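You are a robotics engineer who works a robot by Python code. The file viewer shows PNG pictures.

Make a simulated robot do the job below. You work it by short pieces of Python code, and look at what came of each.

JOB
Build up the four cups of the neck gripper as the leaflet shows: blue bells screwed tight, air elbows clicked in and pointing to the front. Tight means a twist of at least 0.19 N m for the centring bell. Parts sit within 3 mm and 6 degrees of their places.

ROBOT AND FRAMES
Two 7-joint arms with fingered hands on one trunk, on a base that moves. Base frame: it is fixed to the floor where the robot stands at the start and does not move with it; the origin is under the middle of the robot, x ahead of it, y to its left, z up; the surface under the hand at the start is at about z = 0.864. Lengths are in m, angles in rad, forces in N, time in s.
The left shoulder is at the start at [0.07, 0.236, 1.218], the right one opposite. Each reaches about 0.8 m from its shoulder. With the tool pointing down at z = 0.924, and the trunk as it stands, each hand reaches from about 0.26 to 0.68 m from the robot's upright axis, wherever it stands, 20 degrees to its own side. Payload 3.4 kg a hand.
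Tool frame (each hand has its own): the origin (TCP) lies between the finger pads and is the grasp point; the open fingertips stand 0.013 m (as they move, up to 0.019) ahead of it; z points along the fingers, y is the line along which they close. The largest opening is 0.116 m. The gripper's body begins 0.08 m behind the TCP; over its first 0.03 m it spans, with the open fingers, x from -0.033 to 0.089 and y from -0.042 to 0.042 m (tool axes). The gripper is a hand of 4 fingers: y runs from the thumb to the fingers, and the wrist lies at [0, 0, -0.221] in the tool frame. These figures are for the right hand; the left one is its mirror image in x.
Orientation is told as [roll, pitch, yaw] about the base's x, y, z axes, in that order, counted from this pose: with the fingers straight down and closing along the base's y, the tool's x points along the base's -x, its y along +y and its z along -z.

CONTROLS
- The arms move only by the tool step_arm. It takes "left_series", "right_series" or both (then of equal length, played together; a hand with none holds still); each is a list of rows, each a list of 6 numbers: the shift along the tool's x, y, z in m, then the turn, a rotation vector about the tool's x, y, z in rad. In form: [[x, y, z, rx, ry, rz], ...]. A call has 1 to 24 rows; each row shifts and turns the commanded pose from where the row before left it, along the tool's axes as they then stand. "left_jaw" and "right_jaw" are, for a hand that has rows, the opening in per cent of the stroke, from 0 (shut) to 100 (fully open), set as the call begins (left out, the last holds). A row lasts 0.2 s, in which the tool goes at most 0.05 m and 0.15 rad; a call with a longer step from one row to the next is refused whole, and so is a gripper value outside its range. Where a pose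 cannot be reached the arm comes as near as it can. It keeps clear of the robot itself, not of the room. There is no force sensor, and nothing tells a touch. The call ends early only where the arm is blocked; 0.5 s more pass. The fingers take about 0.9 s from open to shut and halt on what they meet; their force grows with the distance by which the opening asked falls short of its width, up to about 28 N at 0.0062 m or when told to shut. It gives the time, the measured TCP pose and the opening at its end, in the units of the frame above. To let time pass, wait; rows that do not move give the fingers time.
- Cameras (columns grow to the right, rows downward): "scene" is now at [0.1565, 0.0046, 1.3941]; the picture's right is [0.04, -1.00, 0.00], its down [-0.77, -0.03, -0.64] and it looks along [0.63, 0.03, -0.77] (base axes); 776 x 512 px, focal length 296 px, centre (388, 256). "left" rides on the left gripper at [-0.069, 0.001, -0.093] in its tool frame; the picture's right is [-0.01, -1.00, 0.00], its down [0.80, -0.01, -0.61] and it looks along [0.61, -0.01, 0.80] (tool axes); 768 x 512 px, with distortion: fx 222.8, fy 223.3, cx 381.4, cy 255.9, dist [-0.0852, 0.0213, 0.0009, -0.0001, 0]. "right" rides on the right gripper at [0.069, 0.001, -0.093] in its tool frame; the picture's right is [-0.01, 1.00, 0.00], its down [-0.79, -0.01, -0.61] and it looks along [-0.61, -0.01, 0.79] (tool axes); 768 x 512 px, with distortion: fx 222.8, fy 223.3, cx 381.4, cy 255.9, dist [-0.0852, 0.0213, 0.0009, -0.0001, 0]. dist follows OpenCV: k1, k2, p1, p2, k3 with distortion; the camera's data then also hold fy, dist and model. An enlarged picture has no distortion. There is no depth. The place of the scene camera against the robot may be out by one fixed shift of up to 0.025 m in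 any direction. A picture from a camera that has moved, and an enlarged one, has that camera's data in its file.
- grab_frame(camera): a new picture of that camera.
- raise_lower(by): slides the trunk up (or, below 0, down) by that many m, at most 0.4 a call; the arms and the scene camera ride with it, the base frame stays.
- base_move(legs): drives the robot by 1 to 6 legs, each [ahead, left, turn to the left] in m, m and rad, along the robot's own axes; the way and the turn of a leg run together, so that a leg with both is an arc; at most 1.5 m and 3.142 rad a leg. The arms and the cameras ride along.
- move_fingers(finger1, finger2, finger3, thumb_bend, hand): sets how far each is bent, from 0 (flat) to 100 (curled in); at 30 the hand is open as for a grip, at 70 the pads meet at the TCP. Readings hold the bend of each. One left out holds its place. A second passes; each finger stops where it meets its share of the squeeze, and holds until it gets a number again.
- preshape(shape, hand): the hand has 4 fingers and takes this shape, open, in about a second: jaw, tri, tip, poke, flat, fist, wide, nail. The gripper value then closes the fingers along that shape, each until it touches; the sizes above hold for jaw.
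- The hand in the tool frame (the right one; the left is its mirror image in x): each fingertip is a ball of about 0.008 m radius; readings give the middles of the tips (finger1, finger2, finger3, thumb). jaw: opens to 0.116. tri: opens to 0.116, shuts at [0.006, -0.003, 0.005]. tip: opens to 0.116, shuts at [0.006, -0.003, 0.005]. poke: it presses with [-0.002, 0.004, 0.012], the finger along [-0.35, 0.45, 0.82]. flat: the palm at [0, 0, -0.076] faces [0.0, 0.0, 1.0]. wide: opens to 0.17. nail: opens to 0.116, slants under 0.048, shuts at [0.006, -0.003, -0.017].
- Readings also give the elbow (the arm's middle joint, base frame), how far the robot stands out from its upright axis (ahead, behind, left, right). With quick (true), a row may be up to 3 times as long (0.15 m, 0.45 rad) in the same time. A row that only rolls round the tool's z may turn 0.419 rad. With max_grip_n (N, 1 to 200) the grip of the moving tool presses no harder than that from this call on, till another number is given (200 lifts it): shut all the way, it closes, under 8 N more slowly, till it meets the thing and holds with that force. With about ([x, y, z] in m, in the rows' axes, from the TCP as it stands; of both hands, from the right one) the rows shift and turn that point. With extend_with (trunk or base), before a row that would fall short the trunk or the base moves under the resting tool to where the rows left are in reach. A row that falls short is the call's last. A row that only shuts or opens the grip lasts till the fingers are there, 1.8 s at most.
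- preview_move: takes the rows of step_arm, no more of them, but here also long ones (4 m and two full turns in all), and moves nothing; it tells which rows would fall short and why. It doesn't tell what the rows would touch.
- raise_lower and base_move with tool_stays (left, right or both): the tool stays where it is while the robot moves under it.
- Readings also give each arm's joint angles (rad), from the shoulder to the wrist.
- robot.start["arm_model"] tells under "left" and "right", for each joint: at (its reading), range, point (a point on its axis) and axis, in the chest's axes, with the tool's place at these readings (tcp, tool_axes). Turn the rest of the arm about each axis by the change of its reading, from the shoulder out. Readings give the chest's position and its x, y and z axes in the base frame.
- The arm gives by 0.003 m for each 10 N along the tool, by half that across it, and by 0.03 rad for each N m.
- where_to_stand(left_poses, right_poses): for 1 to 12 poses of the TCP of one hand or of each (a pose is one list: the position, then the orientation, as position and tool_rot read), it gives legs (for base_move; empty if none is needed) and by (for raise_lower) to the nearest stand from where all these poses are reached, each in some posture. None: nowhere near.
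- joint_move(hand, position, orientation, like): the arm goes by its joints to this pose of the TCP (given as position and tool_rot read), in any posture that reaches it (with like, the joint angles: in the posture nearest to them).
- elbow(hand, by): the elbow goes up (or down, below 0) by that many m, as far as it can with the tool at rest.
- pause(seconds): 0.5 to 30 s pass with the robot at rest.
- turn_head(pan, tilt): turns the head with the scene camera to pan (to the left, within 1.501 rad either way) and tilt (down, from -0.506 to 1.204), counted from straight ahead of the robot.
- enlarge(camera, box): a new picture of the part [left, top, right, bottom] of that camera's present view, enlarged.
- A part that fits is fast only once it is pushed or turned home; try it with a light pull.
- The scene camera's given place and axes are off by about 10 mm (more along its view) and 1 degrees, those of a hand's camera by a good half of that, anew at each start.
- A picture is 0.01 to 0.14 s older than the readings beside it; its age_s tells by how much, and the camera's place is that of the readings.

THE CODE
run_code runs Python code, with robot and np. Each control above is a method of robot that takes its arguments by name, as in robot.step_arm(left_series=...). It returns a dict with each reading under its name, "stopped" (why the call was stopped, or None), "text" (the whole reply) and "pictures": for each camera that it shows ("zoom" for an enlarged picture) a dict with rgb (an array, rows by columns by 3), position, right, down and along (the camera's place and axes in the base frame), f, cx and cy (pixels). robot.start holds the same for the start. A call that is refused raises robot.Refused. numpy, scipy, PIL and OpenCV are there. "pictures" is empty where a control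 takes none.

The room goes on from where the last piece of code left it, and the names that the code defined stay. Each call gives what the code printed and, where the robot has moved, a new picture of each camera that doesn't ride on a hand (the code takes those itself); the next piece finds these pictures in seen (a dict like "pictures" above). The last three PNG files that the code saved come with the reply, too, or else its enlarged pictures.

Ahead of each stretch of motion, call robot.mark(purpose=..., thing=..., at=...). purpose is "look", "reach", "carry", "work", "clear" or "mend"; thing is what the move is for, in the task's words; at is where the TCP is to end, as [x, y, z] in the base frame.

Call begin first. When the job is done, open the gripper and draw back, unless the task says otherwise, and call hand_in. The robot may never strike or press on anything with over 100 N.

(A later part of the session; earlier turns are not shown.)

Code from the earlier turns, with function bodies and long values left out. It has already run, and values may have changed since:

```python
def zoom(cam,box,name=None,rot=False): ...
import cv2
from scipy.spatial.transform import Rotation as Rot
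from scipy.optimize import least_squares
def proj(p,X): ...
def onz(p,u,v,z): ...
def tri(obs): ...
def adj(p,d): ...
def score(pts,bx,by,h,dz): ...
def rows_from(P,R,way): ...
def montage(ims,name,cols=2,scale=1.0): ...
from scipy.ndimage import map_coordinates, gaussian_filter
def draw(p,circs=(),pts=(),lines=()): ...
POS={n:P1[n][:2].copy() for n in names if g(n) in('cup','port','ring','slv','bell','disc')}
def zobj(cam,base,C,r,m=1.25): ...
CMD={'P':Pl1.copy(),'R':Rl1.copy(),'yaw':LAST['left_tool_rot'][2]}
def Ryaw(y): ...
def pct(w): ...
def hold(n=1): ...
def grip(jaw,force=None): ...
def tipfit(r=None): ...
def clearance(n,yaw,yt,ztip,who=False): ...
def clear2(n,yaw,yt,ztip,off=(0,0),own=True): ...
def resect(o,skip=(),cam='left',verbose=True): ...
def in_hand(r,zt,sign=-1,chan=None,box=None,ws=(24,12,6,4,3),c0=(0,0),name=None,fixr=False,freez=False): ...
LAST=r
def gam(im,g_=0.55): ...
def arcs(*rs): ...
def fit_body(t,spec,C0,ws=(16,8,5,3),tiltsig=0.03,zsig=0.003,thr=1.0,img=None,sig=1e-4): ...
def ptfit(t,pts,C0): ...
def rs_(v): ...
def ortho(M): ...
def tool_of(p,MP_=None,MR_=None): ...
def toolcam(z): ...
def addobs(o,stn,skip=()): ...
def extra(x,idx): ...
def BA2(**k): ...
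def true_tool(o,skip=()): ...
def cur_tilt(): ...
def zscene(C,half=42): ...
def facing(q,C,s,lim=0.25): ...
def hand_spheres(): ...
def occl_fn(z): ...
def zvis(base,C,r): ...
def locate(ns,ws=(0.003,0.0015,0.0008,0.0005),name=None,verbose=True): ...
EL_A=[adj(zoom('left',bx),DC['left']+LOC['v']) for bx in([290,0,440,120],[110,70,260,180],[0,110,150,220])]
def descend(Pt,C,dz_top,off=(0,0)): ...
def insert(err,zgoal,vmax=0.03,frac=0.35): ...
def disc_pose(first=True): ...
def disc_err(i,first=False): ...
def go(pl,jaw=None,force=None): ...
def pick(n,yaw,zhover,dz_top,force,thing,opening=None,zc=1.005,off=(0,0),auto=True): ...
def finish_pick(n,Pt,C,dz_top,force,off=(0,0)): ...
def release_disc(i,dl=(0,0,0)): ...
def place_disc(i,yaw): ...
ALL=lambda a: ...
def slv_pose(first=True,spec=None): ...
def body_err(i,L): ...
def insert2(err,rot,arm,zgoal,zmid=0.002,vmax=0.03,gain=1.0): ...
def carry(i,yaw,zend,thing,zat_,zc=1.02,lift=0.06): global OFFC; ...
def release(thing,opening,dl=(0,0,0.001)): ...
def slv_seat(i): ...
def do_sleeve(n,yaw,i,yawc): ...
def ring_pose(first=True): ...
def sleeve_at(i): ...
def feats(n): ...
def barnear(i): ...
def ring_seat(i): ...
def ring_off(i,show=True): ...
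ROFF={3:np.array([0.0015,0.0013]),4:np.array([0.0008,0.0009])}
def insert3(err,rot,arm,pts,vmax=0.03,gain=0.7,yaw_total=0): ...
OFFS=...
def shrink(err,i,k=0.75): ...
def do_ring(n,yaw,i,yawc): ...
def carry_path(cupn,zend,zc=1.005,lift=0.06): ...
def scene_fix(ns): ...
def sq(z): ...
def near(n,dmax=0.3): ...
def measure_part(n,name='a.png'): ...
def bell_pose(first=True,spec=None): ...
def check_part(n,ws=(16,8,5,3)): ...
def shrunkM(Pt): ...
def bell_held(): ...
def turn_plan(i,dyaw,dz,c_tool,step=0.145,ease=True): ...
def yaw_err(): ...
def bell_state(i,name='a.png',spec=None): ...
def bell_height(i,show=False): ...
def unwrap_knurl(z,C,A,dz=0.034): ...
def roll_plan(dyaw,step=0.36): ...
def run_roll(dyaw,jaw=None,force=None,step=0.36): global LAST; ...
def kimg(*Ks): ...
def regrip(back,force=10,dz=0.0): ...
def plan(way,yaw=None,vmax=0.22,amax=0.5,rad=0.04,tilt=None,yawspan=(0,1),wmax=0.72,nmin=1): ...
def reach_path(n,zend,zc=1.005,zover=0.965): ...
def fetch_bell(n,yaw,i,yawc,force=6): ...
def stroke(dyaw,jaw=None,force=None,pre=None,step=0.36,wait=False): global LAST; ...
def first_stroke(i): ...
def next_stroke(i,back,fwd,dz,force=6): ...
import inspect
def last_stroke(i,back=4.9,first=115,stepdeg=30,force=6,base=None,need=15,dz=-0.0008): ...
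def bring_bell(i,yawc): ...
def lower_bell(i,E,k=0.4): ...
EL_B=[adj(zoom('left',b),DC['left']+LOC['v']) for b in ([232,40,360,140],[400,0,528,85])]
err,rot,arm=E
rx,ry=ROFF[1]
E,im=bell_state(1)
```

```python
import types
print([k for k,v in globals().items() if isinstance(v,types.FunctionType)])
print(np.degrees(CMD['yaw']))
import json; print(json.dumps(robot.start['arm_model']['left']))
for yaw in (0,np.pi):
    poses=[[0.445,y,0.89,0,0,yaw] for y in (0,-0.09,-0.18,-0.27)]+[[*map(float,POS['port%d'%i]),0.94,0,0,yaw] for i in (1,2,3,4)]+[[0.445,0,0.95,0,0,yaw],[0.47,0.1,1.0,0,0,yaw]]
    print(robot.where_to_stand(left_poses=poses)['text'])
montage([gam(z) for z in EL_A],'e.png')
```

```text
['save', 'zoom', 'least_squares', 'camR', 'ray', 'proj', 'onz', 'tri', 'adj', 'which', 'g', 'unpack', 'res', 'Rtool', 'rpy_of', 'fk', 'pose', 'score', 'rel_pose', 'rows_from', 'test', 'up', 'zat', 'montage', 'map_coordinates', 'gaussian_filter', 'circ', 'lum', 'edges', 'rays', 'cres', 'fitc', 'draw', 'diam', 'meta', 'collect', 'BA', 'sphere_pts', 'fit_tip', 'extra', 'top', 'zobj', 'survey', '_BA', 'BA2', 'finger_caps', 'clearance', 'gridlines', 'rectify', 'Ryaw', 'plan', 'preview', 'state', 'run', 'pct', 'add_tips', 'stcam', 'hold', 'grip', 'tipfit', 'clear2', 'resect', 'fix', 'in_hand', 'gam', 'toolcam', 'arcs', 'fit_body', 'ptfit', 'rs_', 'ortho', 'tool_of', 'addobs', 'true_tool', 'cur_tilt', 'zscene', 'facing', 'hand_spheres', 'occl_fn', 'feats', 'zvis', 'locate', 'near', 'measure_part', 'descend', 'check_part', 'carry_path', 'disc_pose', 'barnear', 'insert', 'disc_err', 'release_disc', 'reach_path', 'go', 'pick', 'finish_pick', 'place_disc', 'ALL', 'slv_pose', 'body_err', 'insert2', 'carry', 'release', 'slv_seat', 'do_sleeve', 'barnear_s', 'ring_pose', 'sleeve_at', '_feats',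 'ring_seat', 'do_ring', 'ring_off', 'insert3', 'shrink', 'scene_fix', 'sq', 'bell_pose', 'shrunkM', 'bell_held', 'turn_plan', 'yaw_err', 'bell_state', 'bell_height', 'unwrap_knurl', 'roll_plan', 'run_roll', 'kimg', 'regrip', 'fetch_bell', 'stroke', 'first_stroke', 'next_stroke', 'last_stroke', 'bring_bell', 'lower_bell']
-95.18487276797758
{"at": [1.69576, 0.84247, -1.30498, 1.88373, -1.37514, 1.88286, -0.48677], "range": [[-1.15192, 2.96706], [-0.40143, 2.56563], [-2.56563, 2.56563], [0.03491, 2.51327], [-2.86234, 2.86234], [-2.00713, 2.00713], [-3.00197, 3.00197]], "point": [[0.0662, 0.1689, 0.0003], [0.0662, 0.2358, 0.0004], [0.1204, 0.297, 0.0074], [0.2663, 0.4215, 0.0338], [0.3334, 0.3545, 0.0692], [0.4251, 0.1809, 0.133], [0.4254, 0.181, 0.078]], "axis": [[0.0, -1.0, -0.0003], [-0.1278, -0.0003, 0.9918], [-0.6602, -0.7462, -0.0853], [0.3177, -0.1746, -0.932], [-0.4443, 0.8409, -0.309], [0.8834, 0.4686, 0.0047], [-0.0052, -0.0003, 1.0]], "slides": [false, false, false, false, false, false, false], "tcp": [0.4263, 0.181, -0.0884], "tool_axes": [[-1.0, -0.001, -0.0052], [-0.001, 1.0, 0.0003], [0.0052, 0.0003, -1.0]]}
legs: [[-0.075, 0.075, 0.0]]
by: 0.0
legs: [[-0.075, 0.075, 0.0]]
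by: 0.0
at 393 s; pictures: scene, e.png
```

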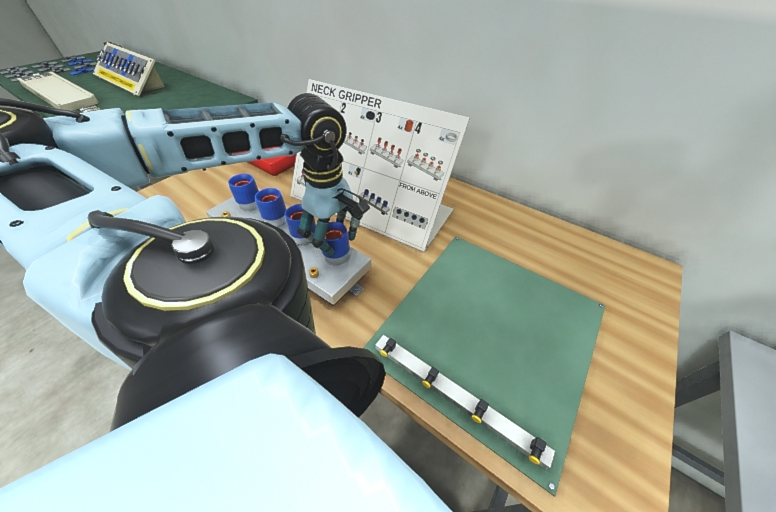

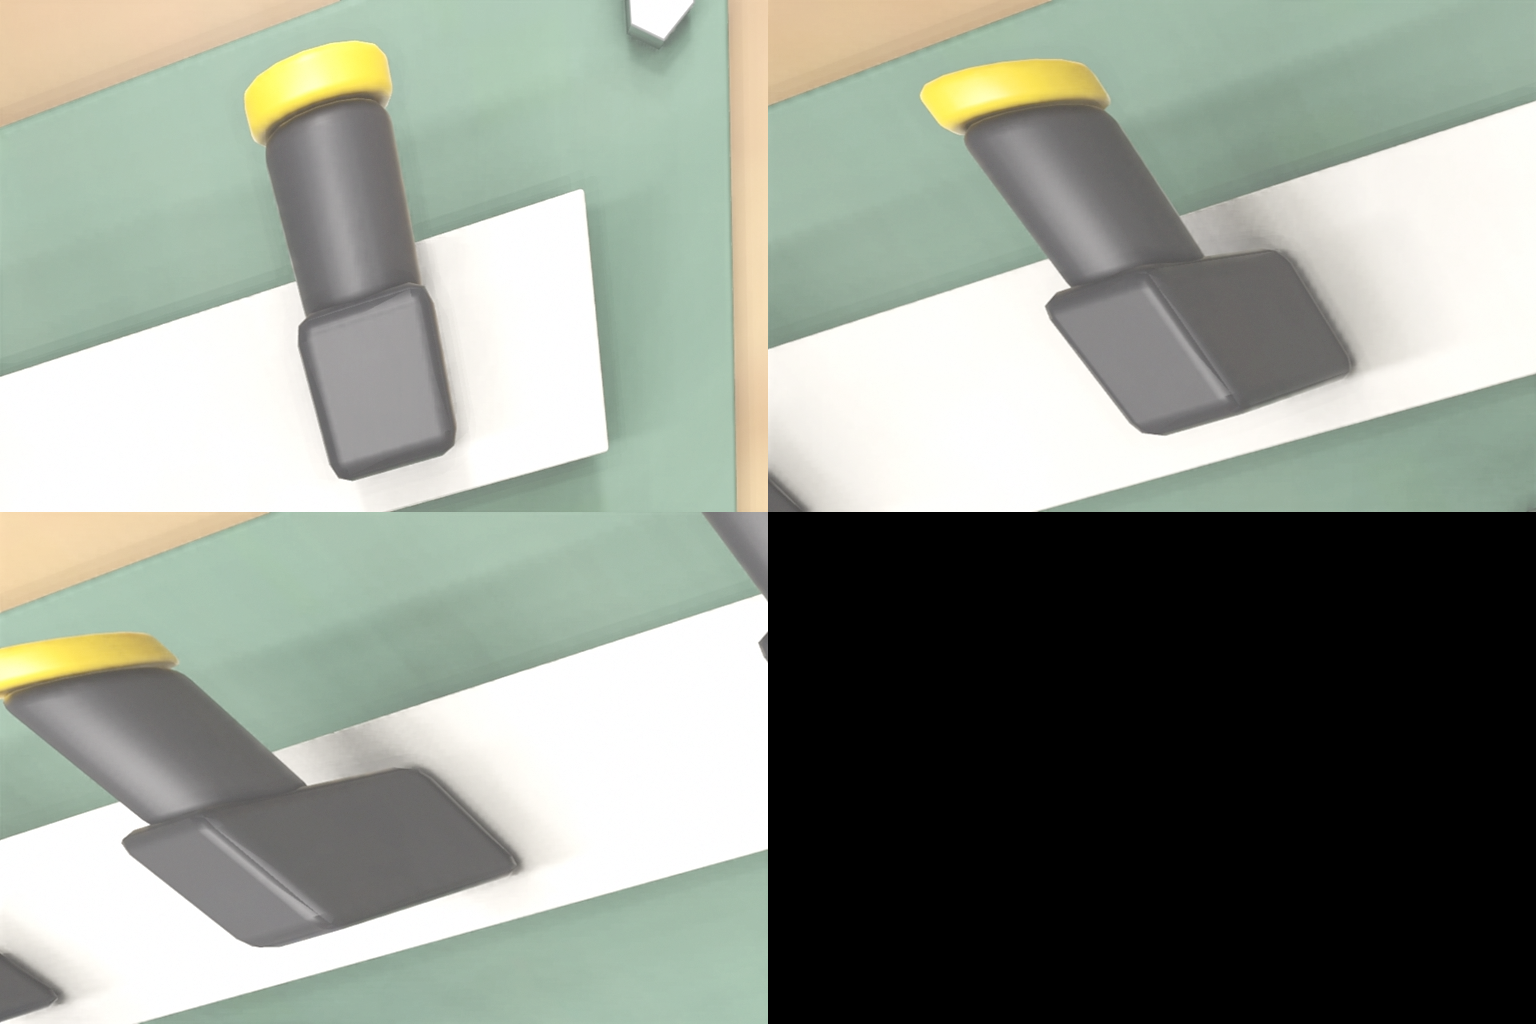

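```python
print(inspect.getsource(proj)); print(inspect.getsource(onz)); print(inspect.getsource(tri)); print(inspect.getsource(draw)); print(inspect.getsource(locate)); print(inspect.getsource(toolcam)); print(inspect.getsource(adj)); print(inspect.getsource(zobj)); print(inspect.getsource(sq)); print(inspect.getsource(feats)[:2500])
print(EL_A[2]['rgb'].shape, EL_B[1]['rgb'].shape)
# top rear corner (+x,-y side is left in both) of elbow 3
print(tri([EL_A[2],EL_B[1]],[(325,932-512),(1210-768,118)]) if 0 else '')
```

```text
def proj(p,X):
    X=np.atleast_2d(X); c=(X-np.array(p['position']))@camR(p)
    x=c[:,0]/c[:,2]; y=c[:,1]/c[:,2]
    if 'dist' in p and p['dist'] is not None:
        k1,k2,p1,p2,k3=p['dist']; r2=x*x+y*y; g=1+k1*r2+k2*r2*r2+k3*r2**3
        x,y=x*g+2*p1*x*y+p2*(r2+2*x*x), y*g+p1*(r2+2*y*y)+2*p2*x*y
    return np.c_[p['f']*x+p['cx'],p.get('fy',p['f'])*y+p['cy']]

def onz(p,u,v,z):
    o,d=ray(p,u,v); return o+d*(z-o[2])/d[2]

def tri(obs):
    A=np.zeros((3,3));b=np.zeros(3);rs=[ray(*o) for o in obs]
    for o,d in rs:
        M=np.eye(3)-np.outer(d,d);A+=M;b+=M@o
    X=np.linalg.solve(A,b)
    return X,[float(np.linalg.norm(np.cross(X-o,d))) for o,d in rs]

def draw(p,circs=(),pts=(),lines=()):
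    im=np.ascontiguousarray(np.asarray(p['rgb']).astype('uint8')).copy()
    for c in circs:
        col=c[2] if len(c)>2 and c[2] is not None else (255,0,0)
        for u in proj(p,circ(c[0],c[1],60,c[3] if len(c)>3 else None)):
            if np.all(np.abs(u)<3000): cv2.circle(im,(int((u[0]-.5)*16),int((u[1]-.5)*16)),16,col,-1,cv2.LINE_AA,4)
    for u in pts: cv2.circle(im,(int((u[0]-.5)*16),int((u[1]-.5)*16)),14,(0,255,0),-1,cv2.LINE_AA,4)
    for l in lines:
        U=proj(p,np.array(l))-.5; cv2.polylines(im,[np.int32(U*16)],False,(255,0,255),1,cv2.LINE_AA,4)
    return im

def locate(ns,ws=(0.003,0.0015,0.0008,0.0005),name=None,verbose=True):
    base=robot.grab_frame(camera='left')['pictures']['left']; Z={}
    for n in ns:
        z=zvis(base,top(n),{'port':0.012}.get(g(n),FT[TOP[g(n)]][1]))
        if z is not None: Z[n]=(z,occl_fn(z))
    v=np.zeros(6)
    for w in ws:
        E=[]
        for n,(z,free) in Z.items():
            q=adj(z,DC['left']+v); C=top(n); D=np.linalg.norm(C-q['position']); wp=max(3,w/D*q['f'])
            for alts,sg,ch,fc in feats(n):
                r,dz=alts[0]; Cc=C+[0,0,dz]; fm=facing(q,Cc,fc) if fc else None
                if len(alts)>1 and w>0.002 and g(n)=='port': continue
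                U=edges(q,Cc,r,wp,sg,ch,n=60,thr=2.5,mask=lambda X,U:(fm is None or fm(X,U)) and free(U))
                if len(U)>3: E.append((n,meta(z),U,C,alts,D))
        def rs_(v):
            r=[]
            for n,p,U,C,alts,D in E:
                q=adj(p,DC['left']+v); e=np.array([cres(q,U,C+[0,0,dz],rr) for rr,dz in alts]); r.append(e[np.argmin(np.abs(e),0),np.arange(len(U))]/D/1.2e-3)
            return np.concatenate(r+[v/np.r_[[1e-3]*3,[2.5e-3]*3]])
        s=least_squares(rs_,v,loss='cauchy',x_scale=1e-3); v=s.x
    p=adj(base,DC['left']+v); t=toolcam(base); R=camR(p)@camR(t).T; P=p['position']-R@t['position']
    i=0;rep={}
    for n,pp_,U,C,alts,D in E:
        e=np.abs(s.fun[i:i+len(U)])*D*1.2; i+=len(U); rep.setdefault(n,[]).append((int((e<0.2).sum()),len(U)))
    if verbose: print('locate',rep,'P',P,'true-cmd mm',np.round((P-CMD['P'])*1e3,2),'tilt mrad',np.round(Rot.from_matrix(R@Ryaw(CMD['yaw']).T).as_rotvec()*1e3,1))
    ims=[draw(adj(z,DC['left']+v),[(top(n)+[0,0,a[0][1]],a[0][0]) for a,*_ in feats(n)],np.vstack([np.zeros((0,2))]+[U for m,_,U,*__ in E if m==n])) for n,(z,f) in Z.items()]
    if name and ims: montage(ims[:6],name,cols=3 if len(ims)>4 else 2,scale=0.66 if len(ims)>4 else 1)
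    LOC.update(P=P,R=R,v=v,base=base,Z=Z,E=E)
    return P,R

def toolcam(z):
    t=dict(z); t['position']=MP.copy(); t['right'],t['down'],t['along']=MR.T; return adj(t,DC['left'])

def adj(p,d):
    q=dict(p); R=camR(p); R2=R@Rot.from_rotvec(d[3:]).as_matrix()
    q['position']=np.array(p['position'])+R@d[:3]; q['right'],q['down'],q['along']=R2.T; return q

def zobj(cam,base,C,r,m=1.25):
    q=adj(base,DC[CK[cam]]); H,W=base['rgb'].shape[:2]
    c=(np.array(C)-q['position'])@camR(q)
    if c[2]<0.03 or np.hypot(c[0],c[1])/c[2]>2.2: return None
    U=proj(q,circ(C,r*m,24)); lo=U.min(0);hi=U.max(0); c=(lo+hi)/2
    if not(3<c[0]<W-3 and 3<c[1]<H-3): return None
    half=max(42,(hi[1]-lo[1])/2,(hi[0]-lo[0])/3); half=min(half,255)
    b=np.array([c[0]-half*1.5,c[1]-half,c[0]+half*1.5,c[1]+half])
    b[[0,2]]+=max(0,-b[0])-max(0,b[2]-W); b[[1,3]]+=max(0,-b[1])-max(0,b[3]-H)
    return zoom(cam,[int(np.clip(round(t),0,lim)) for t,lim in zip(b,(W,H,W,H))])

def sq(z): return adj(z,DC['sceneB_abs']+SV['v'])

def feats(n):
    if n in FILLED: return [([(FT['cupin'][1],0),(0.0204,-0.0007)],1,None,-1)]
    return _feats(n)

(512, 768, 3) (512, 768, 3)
at 393 s; pictures: none, as the robot has not moved
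```

```python
print(tri([(EL_A[2],320,920-512),(EL_B[1],1100-768,178)]), 'top rear corner +y side?')
print(tri([(EL_A[2],520,868-512),(EL_B[1],1045-768,238)]))
for z,uv in ((EL_A[0],(378,385)),(EL_A[1],(1140-768,352)),(EL_A[2],(225,875-512)),(EL_B[0],(422,365))):
    print(z['position'],[np.round(onz(z,*uv,h),4) for h in (0.895,0.90)])
b=robot.grab_frame(camera='scene')['pictures']['scene']
EL_S=[zoom('scene',bb) for bb in ([370,325,455,382],[400,352,485,409],[440,385,525,442],[495,422,580,479])]
montage([gam(z) for z in EL_S],'e.png')
```

```text
(array([ 0.4545, -0.1814,  0.8948]), [4.8675670887751925e-05, 4.867567088775286e-05]) top rear corner +y side?
(array([ 0.4552, -0.1807,  0.8731]), [0.0003081403158428327, 0.0003081403158429447])
[0.4553 0.0005 1.0049] [array([ 0.4515, -0.0071,  0.895 ]), array([ 0.4517, -0.0067,  0.9   ])]
[0.4553 0.0005 1.0049] [array([ 0.4496, -0.0969,  0.895 ]), array([ 0.4499, -0.0925,  0.9   ])]
[0.4553 0.0005 1.0049] [array([ 0.4476, -0.1856,  0.895 ]), array([ 0.4479, -0.1772,  0.9   ])]
[ 0.4607 -0.2221  1.031 ] [array([ 0.4464, -0.2632,  0.895 ]), array([ 0.4469, -0.2617,  0.9   ])]
at 393 s; pictures: e.png
```

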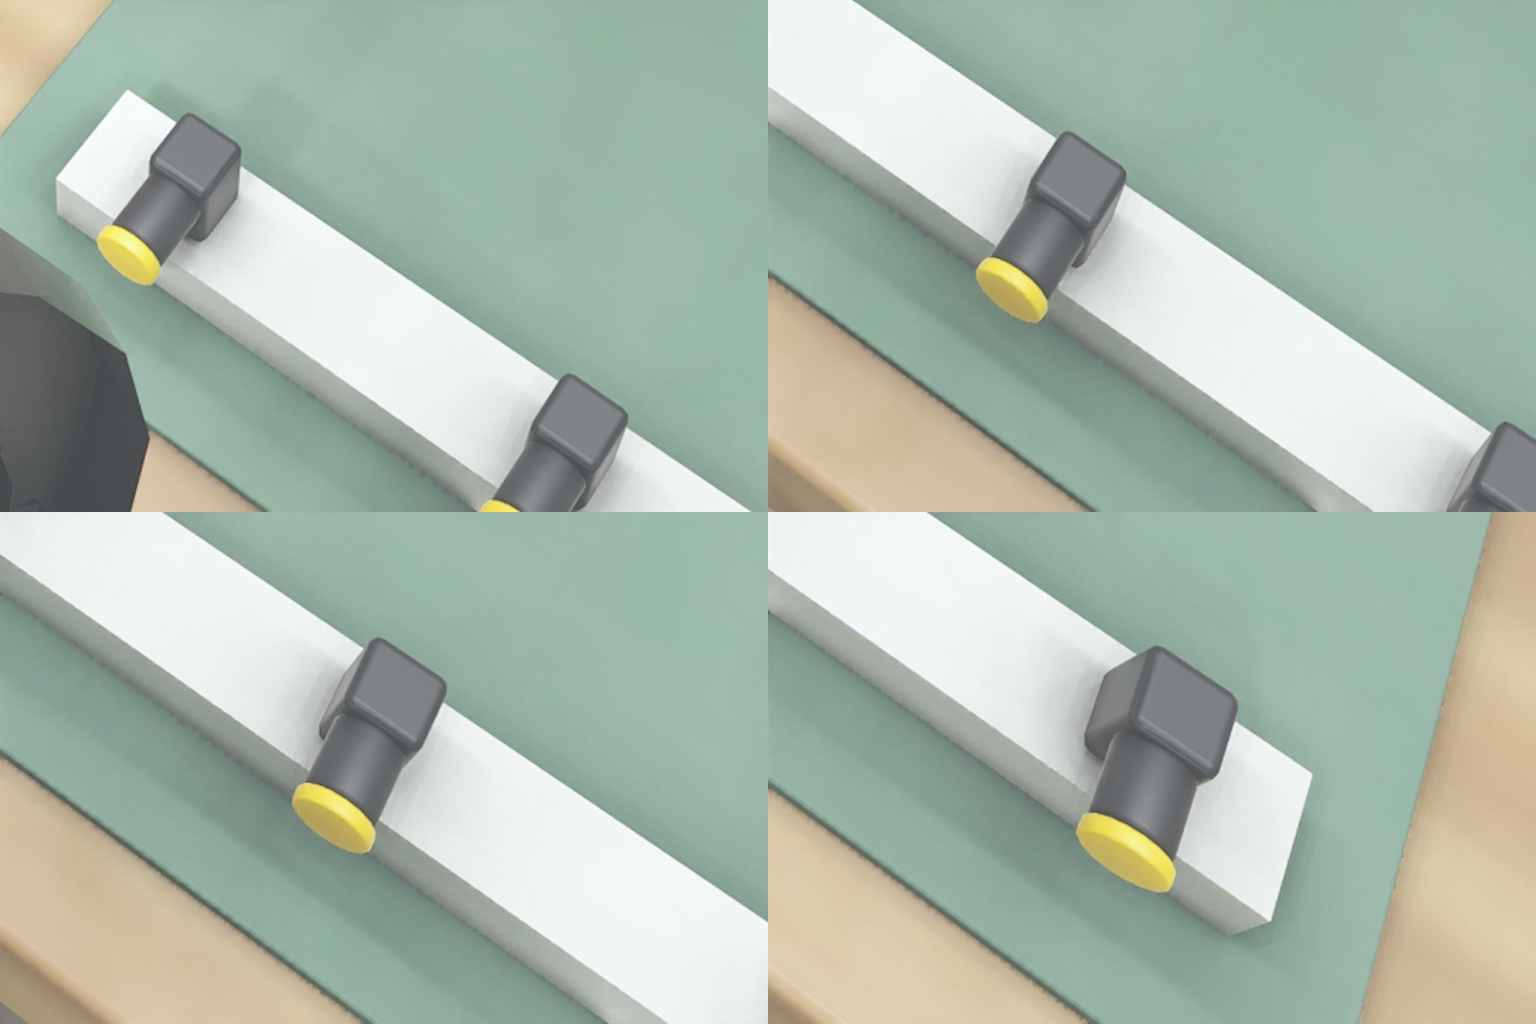

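```python
from scipy.spatial import ConvexHull
ED=dict(a=0.007,b=0.007,h=0.022,e=0.001,rn=0.0062,zn=-0.0075,ln=0.024,rc=0.0073,lc=0.004)
_sg=np.array([[i,j,k] for i in(-1,1) for j in(-1,1) for k in(-1,1)],float)
_sp=np.array([[np.cos(t)*np.cos(p),np.cos(t)*np.sin(p),np.sin(t)] for t in np.linspace(0,np.pi/2,4) for p in np.linspace(0,np.pi/2,4)])
_th=np.linspace(0,2*np.pi,40,endpoint=False)
def el_parts(D=None):
    """elbow frame: origin = middle of the block's top, x away from the nozzle, z up"""
    D=D or ED; hs=np.array([D['a'],D['b'],D['h']/2])
    blk=np.vstack([s*(hs-D['e'])+s*_sp*D['e'] for s in _sg])+[0,0,-D['h']/2]
    ring=lambda x,r:np.c_[np.full(40,x),r*np.cos(_th),D['zn']+r*np.sin(_th)]
    noz=np.vstack([ring(-D['a']+0.001,D['rn']),ring(-D['ln']+0.001,D['rn']),ring(-D['ln'],D['rn']-0.0006)])
    cap=np.vstack([ring(-D['ln'],D['rc']-0.0007),ring(-D['ln']-0.0007,D['rc']),ring(-D['ln']-D['lc']+0.0007,D['rc']),ring(-D['ln']-D['lc'],D['rc']-0.0007)])
    return [blk,noz,cap]
def el_hulls(p,C,A,D=None):
    out=[]
    for X in el_parts(D):
        U=proj(p,C+X@A.T); h=ConvexHull(U); out.append((U[h.vertices],h.equations))
    return out
def hsd(H,U): return np.array([(U@eq[:,:2].T+eq[:,2]).max(1) for V,eq in H])
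def el_edges(p,C,A,w,D=None,thr=3,free=None,step=6,im=None):
    H=el_hulls(p,C,A,D); im=gaussian_filter(np.sqrt(np.asarray(p['rgb'],float)/255)*255,(1,1,0)) if im is None else im; Hh,Ww=im.shape[:2]; out=[]
    for k,(V,eq) in enumerate(H):
        V2=np.vstack([V,V[:1]]); s=np.r_[0,np.cumsum(np.linalg.norm(np.diff(V2,axis=0),axis=1))]; t=np.arange(0,s[-1],step)
        P=np.c_[np.interp(t,s,V2[:,0]),np.interp(t,s,V2[:,1])]; sd=hsd(H,P); oth=np.delete(sd,k,0).min(0)
        N=eq[np.argmax(P@eq[:,:2].T+eq[:,2],1),:2]
        ok=(oth>w*0.7+2)&(P[:,0]>w+2)&(P[:,0]<Ww-w-2)&(P[:,1]>w+2)&(P[:,1]<Hh-w-2)
        if free is not None: ok&=free(P)
        d=np.arange(-w,w+0.01,0.5)
        for q,n in zip(P[ok],N[ok]):
            S=q+d[:,None]*n-0.5; c=np.stack([map_coordinates(im[...,j],[S[:,1],S[:,0]],order=1) for j in range(3)],1); dc=np.gradient(c,0.5,axis=0)
            gr=np.maximum(dc.mean(1),0) if k<2 else np.maximum(-(dc[:,0]+dc[:,1])/2+dc[:,2],0)
            if k<2: gr=gr+0.7*np.linalg.norm(dc-dc.mean(1,keepdims=True),axis=1)
            j=int(np.argmax(gr))
            if gr[j]<thr or j in(0,len(d)-1): continue
            o=(gr[j-1]-gr[j+1])/(2*(gr[j-1]-2*gr[j]+gr[j+1])+1e-9); out.append([*(q+(d[j]+0.5*o)*n),k])
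    return np.array(out).reshape(-1,3)
def el_res(p,C,A,U,D=None):
    return hsd(el_hulls(p,C,A,D),U[:,:2])[U[:,2].astype(int),np.arange(len(U))]
def el_draw(p,C,A,U=(),D=None):
    im=np.ascontiguousarray(np.asarray(gam(p)).astype('uint8')).copy()
    for V,eq in el_hulls(p,C,A,D): cv2.polylines(im,[np.int32((V-.5)*16)],True,(255,0,0),1,cv2.LINE_AA,4)
    for u in U: cv2.circle(im,(int((u[0]-.5)*16),int((u[1]-.5)*16)),18,(0,255,0),-1,cv2.LINE_AA,4)
    return im
Rz=lambda a:Rot.from_rotvec([0,0,a]).as_matrix()
views=[(EL_A[0],0),(EL_A[1],1),(EL_A[2],2),(EL_B[0],3),(EL_B[1],2)]
keys=list(ED); x=np.r_[[ED[k] for k in keys],0.896,[0.4515,-0.007,-0.02,0.4497,-0.096,-0.02,0.4477,-0.184,-0.02,0.4465,-0.263,-0.02]]; nk=len(keys)
def unp(x): return dict(zip(keys,x[:nk])),[(np.r_[x[nk+1+3*j:nk+3+3*j],x[nk]],Rz(x[nk+3+3*j])) for j in range(4)]
for w in (30,20,10,5,3):
    D,Ps_=unp(x); Us=[el_edges(p,*Ps_[j],w,D) for p,j in views]
    def r_(x):
        D,Ps_=unp(x); return np.concatenate([el_res(p,*Ps_[j],U,D) for (p,j),U in zip(views,Us)]+[[(D['e']-0.001)/2e-4]])
    s=least_squares(r_,x,loss='soft_l1' if w>10 else 'cauchy',x_scale=1e-3,diff_step=1e-5); x=s.x; print(w,[len(U) for U in Us],np.median(np.abs(s.fun)))
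D,Ps_=unp(x); print({k:round(v*1e3,2) for k,v in D.items()}); print(x[nk],x[nk+1:].reshape(4,3))
montage([el_draw(p,*Ps_[j],U,D) for (p,j),U in zip(views,Us)],'e.png')
```

```text
30 [120, 159, 167, 115, 27] 0.36143077031132975
20 [131, 165, 174, 126, 64] 0.3701062435842175
10 [143, 176, 184, 135, 99] 0.31237384903157306

Python died in this piece (out of memory, or a crash in a library). The names are as they were before it; the robot is as its last call left it.
at 393 s; pictures: none, as the robot has not moved
```

```python
ED=dict(a=0.007,b=0.007,h=0.022,e=0.001,rn=0.0062,zn=-0.0075,ln=0.024,rc=0.0073,lc=0.004)
_sg=np.array([[i,j,k] for i in(-1,1) for j in(-1,1) for k in(-1,1)],float)
_sp=np.array([[np.cos(t)*np.cos(p),np.cos(t)*np.sin(p),np.sin(t)] for t in np.linspace(0,np.pi/2,4) for p in np.linspace(0,np.pi/2,4)][:13])
_th=np.linspace(0,2*np.pi,40,endpoint=False)
def el_parts(D=None):
    """elbow frame: origin = middle of the block's top, x away from the nozzle, z up"""
    D=D or ED; hs=np.array([D['a'],D['b'],D['h']/2])
    blk=np.vstack([s*(hs-D['e'])+s*_sp*D['e'] for s in _sg])+[0,0,-D['h']/2]
    ring=lambda x,r:np.c_[np.full(40,x),r*np.cos(_th),D['zn']+r*np.sin(_th)]
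    noz=np.vstack([ring(-D['a']+0.001,D['rn']),ring(-D['ln']+0.001,D['rn']),ring(-D['ln'],D['rn']-0.0006)])
    cap=np.vstack([ring(-D['ln'],D['rc']-0.0007),ring(-D['ln']-0.0007,D['rc']),ring(-D['ln']-D['lc']+0.0007,D['rc']),ring(-D['ln']-D['lc'],D['rc']-0.0007)])
    return [blk,noz,cap]
def hull2(U):
    P=sorted(map(tuple,U))
    def half(P):
        h=[]
        for q in P:
            while len(h)>1 and (h[-1][0]-h[-2][0])*(q[1]-h[-2][1])-(h[-1][1]-h[-2][1])*(q[0]-h[-2][0])<=1e-9: h.pop()
            h.append(q)
        return h[:-1]
    V=np.array(half(P)+half(P[::-1])); d=np.roll(V,-1,0)-V; n=np.c_[d[:,1],-d[:,0]]/np.linalg.norm(d,axis=1)[:,None]
    return V,np.c_[n,-(n*V).sum(1)]
def el_hulls(p,C,A,D=None): return [hull2(proj(p,C+X@A.T).tolist()) for X in el_parts(D)]
def hsd(H,U): return np.array([(U@eq[:,:2].T+eq[:,2]).max(1) for V,eq in H])
def el_edges(p,C,A,w,D=None,thr=3,free=None,step=6,im=None):
    H=el_hulls(p,C,A,D); im=gaussian_filter(np.sqrt(np.asarray(p['rgb'],float)/255)*255,(1,1,0)) if im is None else im; Hh,Ww=im.shape[:2]; out=[]
    for k,(V,eq) in enumerate(H):
        V2=np.vstack([V,V[:1]]); s=np.r_[0,np.cumsum(np.linalg.norm(np.diff(V2,axis=0),axis=1))]
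        if s[-1]>2e4: continue
        t=np.arange(0,s[-1],step)
        P=np.c_[np.interp(t,s,V2[:,0]),np.interp(t,s,V2[:,1])]; sd=hsd(H,P); oth=np.delete(sd,k,0).min(0)
        N=eq[np.argmax(P@eq[:,:2].T+eq[:,2],1),:2]
        ok=(oth>w*0.7+2)&(P[:,0]>w+2)&(P[:,0]<Ww-w-2)&(P[:,1]>w+2)&(P[:,1]<Hh-w-2)
        if free is not None: ok&=free(P)
        d=np.arange(-w,w+0.01,0.5)
        for q,n in zip(P[ok],N[ok]):
            S=q+d[:,None]*n-0.5; c=np.stack([map_coordinates(im[...,j],[S[:,1],S[:,0]],order=1) for j in range(3)],1); dc=np.gradient(c,0.5,axis=0)
            gr=np.maximum(dc.mean(1),0) if k<2 else np.maximum(-(dc[:,0]+dc[:,1])/2+dc[:,2],0)
            if k<2: gr=gr+0.7*np.linalg.norm(dc-dc.mean(1,keepdims=True),axis=1)
            j=int(np.argmax(gr))
            if gr[j]<thr or j in(0,len(d)-1): continue
            o=(gr[j-1]-gr[j+1])/(2*(gr[j-1]-2*gr[j]+gr[j+1])-1e-9); out.append([*(q+(d[j]+0.5*o)*n),k])
    return np.array(out).reshape(-1,3)
def el_res(p,C,A,U,D=None):
    if len(U)==0: return np.zeros(0)
    return hsd(el_hulls(p,C,A,D),U[:,:2])[U[:,2].astype(int),np.arange(len(U))]
def el_draw(p,C,A,U=(),D=None):
    im=np.ascontiguousarray(np.asarray(gam(p)).astype('uint8')).copy()
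    for V,eq in el_hulls(p,C,A,D): cv2.polylines(im,[np.int32((V-.5)*16)],True,(255,0,0),1,cv2.LINE_AA,4)
    for u in U: cv2.circle(im,(int((u[0]-.5)*16),int((u[1]-.5)*16)),18,(0,255,0),-1,cv2.LINE_AA,4)
    return im
def gn(f,x,h,it=8,c=1.0):
    """robust Gauss-Newton with fixed difference steps h"""
    x=np.array(x,float); h=np.ones(len(x))*h
    for _ in range(it):
        r=f(x); J=np.array([(f(x+np.eye(len(x))[i]*h[i])-r) for i in range(len(x))]).T; w=1/(1+(r/c)**2)
        d=np.linalg.solve(J.T@(J*w[:,None])+1e-7*np.eye(len(x)),-J.T@(w*r)); x=x+d*h
        if np.abs(d).max()<0.3: break
    return x,f(x)
Rz=lambda a:Rot.from_rotvec([0,0,a]).as_matrix()
print('ok')
```

```text
ok
at 393 s; pictures: none, as the robot has not moved
```

```python
views=[(EL_A[0],0),(EL_A[1],1),(EL_A[2],2),(EL_B[0],3),(EL_B[1],2)]
keys=list(ED); x=np.r_[[ED[k] for k in keys],0.896,[0.4515,-0.007,-0.02,0.4497,-0.096,-0.02,0.4477,-0.184,-0.02,0.4465,-0.263,-0.02]]; nk=len(keys)
def unp(x): return dict(zip(keys,x[:nk])),[(np.r_[x[nk+1+3*j:nk+3+3*j],x[nk]],Rz(x[nk+3+3*j])) for j in range(4)]
hh=np.r_[[1e-5]*(nk+1),[1e-5,1e-5,5e-4]*4]
for w in (30,20,10,5,3):
    D,Ps_=unp(x); Us=[el_edges(p,*Ps_[j],w,D) for p,j in views]
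    def r_(x):
        D,Ps_=unp(x); return np.concatenate([el_res(p,*Ps_[j],U,D) for (p,j),U in zip(views,Us)]+[[(D['e']-0.001)/2e-4]])
    x,r=gn(r_,x,hh,it=5,c=max(1,w/4)); print(w,[len(U) for U in Us],np.median(np.abs(r)))
D,Ps_=unp(x); print({k:round(v*1e3,2) for k,v in D.items()}); print(x[nk],x[nk+1:].reshape(4,3))
montage([el_draw(p,*Ps_[j],U,D) for (p,j),U in zip(views,Us)],'e.png')
```

```text
30 [121, 159, 166, 115, 27] 0.4676088573176571
20 [132, 168, 174, 127, 39] 0.45641134546147555
10 [144, 179, 185, 135, 52] 0.3898496089808532
5 [136, 168, 185, 135, 65] 0.3432095462381284
3 [134, 162, 186, 126, 85] 0.29080890800481907
{'a': np.float64(6.95), 'b': np.float64(6.87), 'h': np.float64(22.91), 'e': np.float64(2.09), 'rn': np.float64(6.08), 'zn': np.float64(-7.45), 'ln': np.float64(24.07), 'rc': np.float64(7.3), 'lc': np.float64(4.0)}
0.9014962862638991 [[ 0.452  -0.0068 -0.0203]
 [ 0.4504 -0.092  -0.0231]
 [ 0.4489 -0.177  -0.0176]
 [ 0.4474 -0.2619 -0.0183]]
at 393 s; pictures: e.png
```

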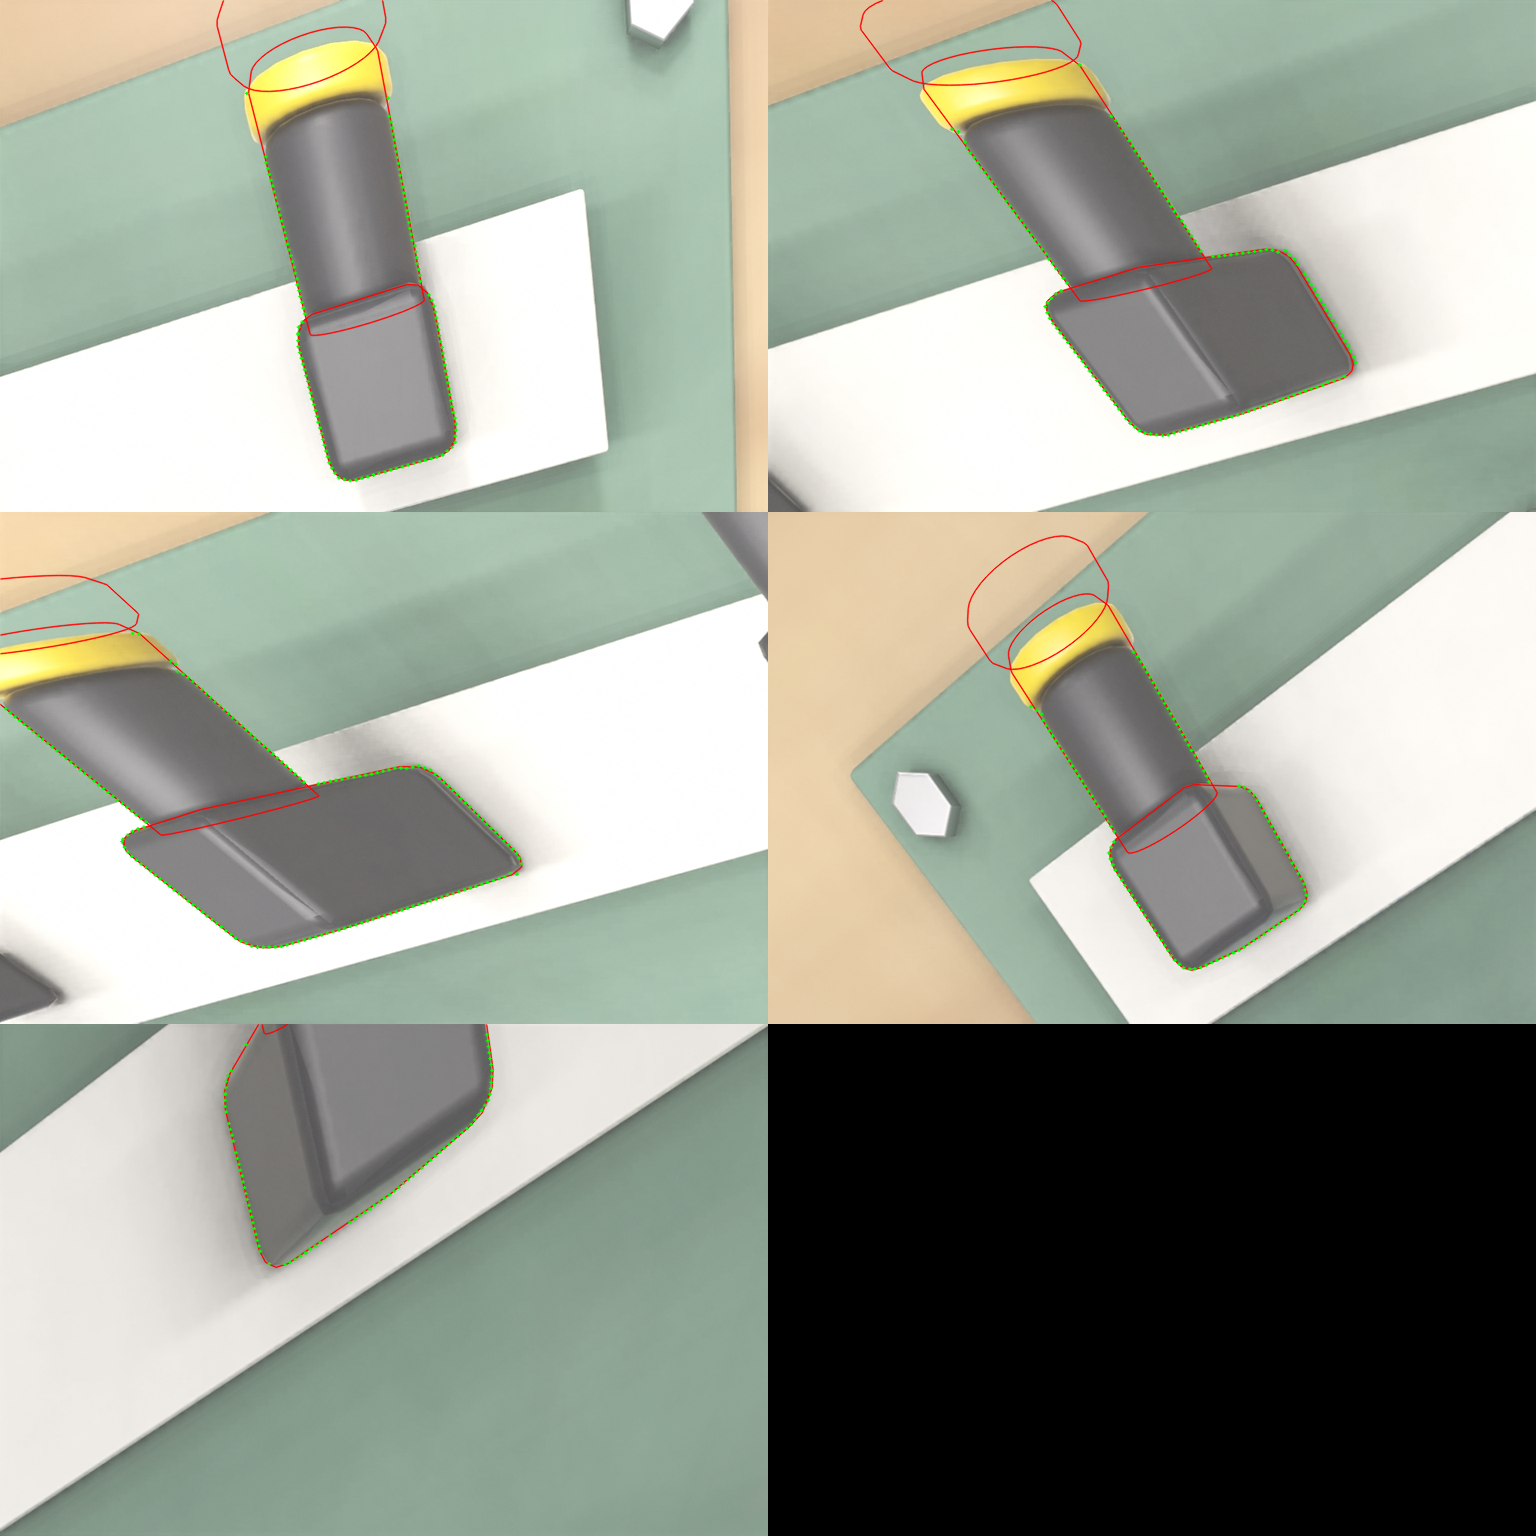

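```python
x[keys.index('ln')]=0.0205; x[keys.index('lc')]=0.0026
for w in (12,6,4,3):
    D,Ps_=unp(x); Us=[el_edges(p,*Ps_[j],w,D,step=4) for p,j in views]
    x,r=gn(r_,x,hh,it=5,c=max(1,w/4)); print(w,[len(U) for U in Us],np.median(np.abs(r)))
D,Ps_=unp(x); print({k:round(float(v)*1e3,2) for k,v in D.items()}); print(x[nk],x[nk+1:].reshape(4,3))
ED={k:float(v) for k,v in D.items()}; ELP=[c.copy() for c,a in Ps_]
montage([el_draw(p,*Ps_[j],U,D) for (p,j),U in zip(views[:4],Us)],'e.png')
```

```text
12 [252, 306, 305, 235, 142] 0.35094259617181933
6 [258, 311, 313, 239, 149] 0.32721553644444157
4 [260, 312, 320, 241, 144] 0.31015698910152945
3 [264, 291, 320, 243, 132] 0.2936077605965295
{'a': 6.94, 'b': 6.87, 'h': 22.91, 'e': 2.1, 'rn': 6.08, 'zn': -7.46, 'ln': 19.85, 'rc': 6.74, 'lc': 3.17}
0.9015009976592945 [[ 0.4519 -0.0068 -0.0202]
 [ 0.4504 -0.092  -0.0244]
 [ 0.4489 -0.177  -0.0175]
 [ 0.4474 -0.2619 -0.0185]]
at 393 s; pictures: e.png
```

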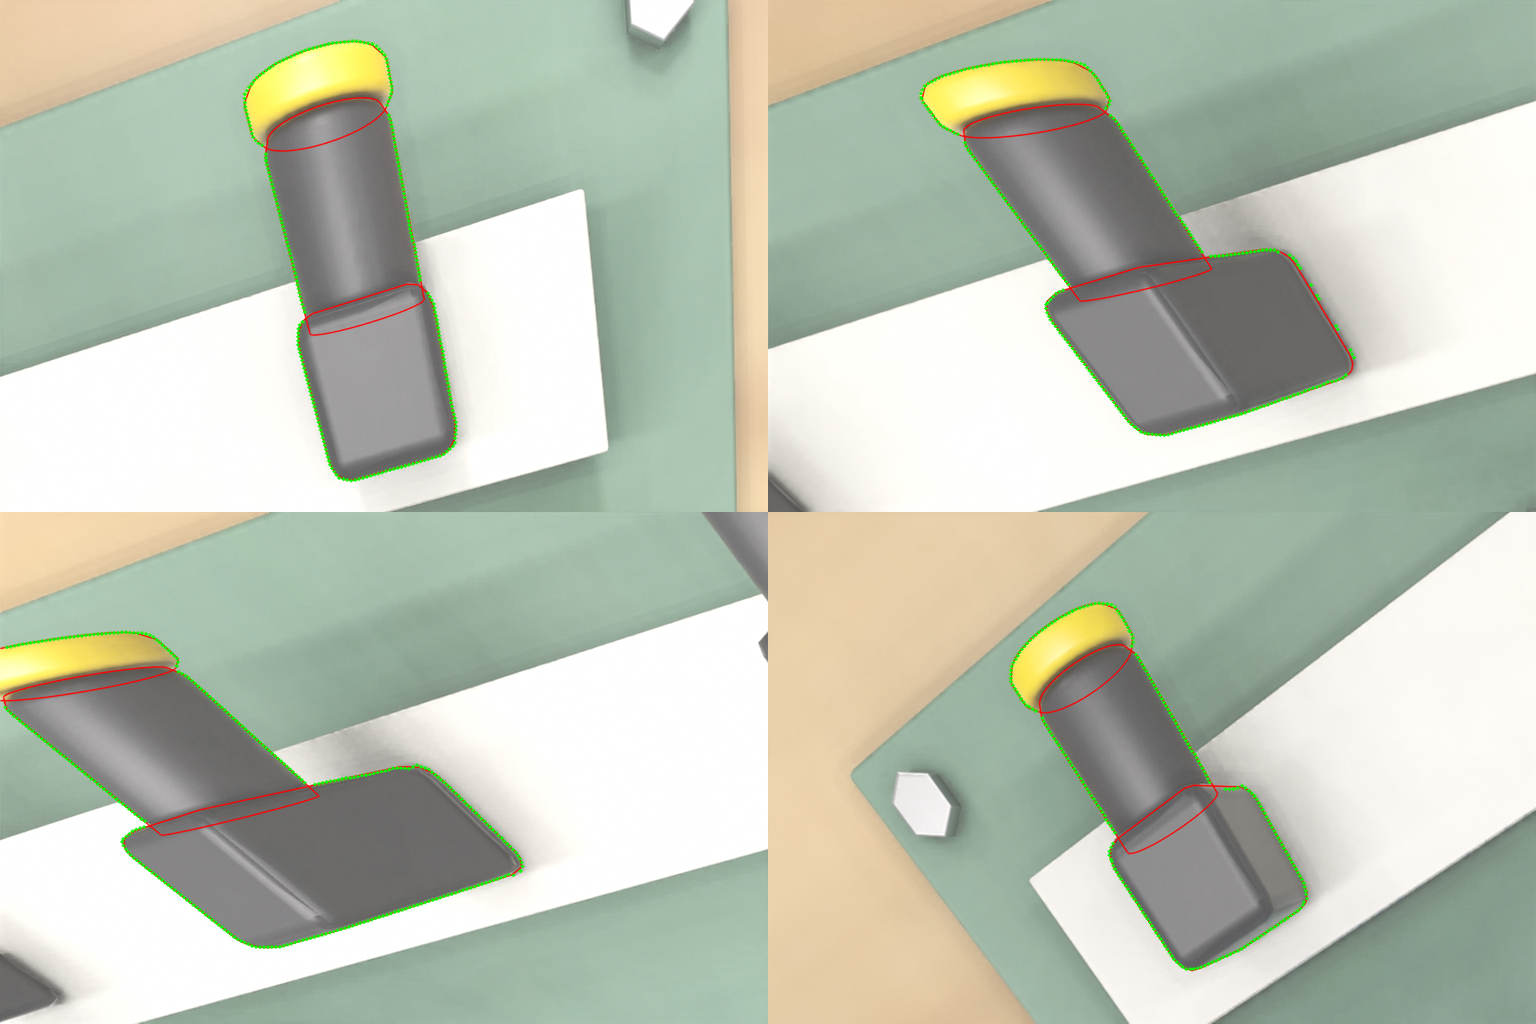

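```python
cur=np.array(LAST['robot x, y, heading']); print(cur)
def to_cur(P,yaw,st):
    d=st[2]-cur[2]; rel=Rz(-d)@np.r_[P[0]-st[0],P[1]-st[1],0]
    return np.r_[cur[:2]+rel[:2],P[2]],yaw-d
def test2(st,seq):
    way=[(CMD['P']+[0,0,0.06],Ryaw(CMD['yaw'])),(CMD['P']+[0,0,0.06],Ryaw(0))]
    for P,yaw in seq:
        p,y=to_cur(P,yaw,st); way.append((p,Ryaw(y)))
    return robot.preview_move(left_series=rows_from(CMD['P'],CMD['R'],way))['text'].split('\n')[0]
seq=[]
for j,i in ((0,4),(3,1)):
    e=ELP[j]-[0.006,0,0]; p=np.r_[POS['port%d'%i]-[0.006,0],0]
    seq+=[([e[0],e[1],0.99],0),([e[0],e[1],0.89],0),([e[0],e[1],0.96],0),([0.45,0.1,1.0],0),([p[0],p[1],1.01],0),([p[0],p[1],0.94],0),([p[0],p[1],1.01],0),([0.45,0.1,1.0],0)]
for st in [(0.078,-0.096,-0.391),(0.04,-0.09,-0.391),(0.02,-0.09,-0.391),(0.06,-0.11,-0.2),(0.08,-0.12,-0.1),(0.09,-0.13,0.0),(0.11,-0.14,0.15)]:
    print(st,np.round(score([s_[0] for s_ in seq],*st,0),3),test2(st,seq))
montage([zoom('scene',[352,185,400,217]),zoom('scene',[388,195,436,227]),zoom('scene',[388,180,440,230]),zoom('scene',[325,160,385,200])],'e.png')
```

```text
[ 0.1187 -0.194  -0.391 ]
(0.078, -0.096, -0.391) [-0.021  0.454  0.217  0.379  0.147] left hand would fall short: row 3, 4, 6, 7, 10, 11, 14, 15, 16, 18 (row 3: joint 4 at its end (1 is at the shoulder); short by 0.13 m and 0.0 rad; the last pose is in reach with the trunk moved by -0.1 m; with extend_with the robot looks for a place from which the rows are in reach)
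(0.04, -0.09, -0.391) [0.017 0.47  0.255 0.414 0.184] every row is in reach
(0.02, -0.09, -0.391) [0.037 0.482 0.275 0.434 0.203] every row is in reach
(0.06, -0.11, -0.2) [0.037 0.477 0.275 0.399 0.288] every row is in reach
(0.08, -0.12, -0.1) [0.039 0.478 0.277 0.383 0.331] every row is in reach
(0.09, -0.13, 0.0) [0.052 0.488 0.29  0.375 0.351] every row is in reach
(0.11, -0.14, 0.15) [0.068 0.5   0.306 0.353 0.309] every row is in reach
at 393 s; pictures: scene, e.png
```

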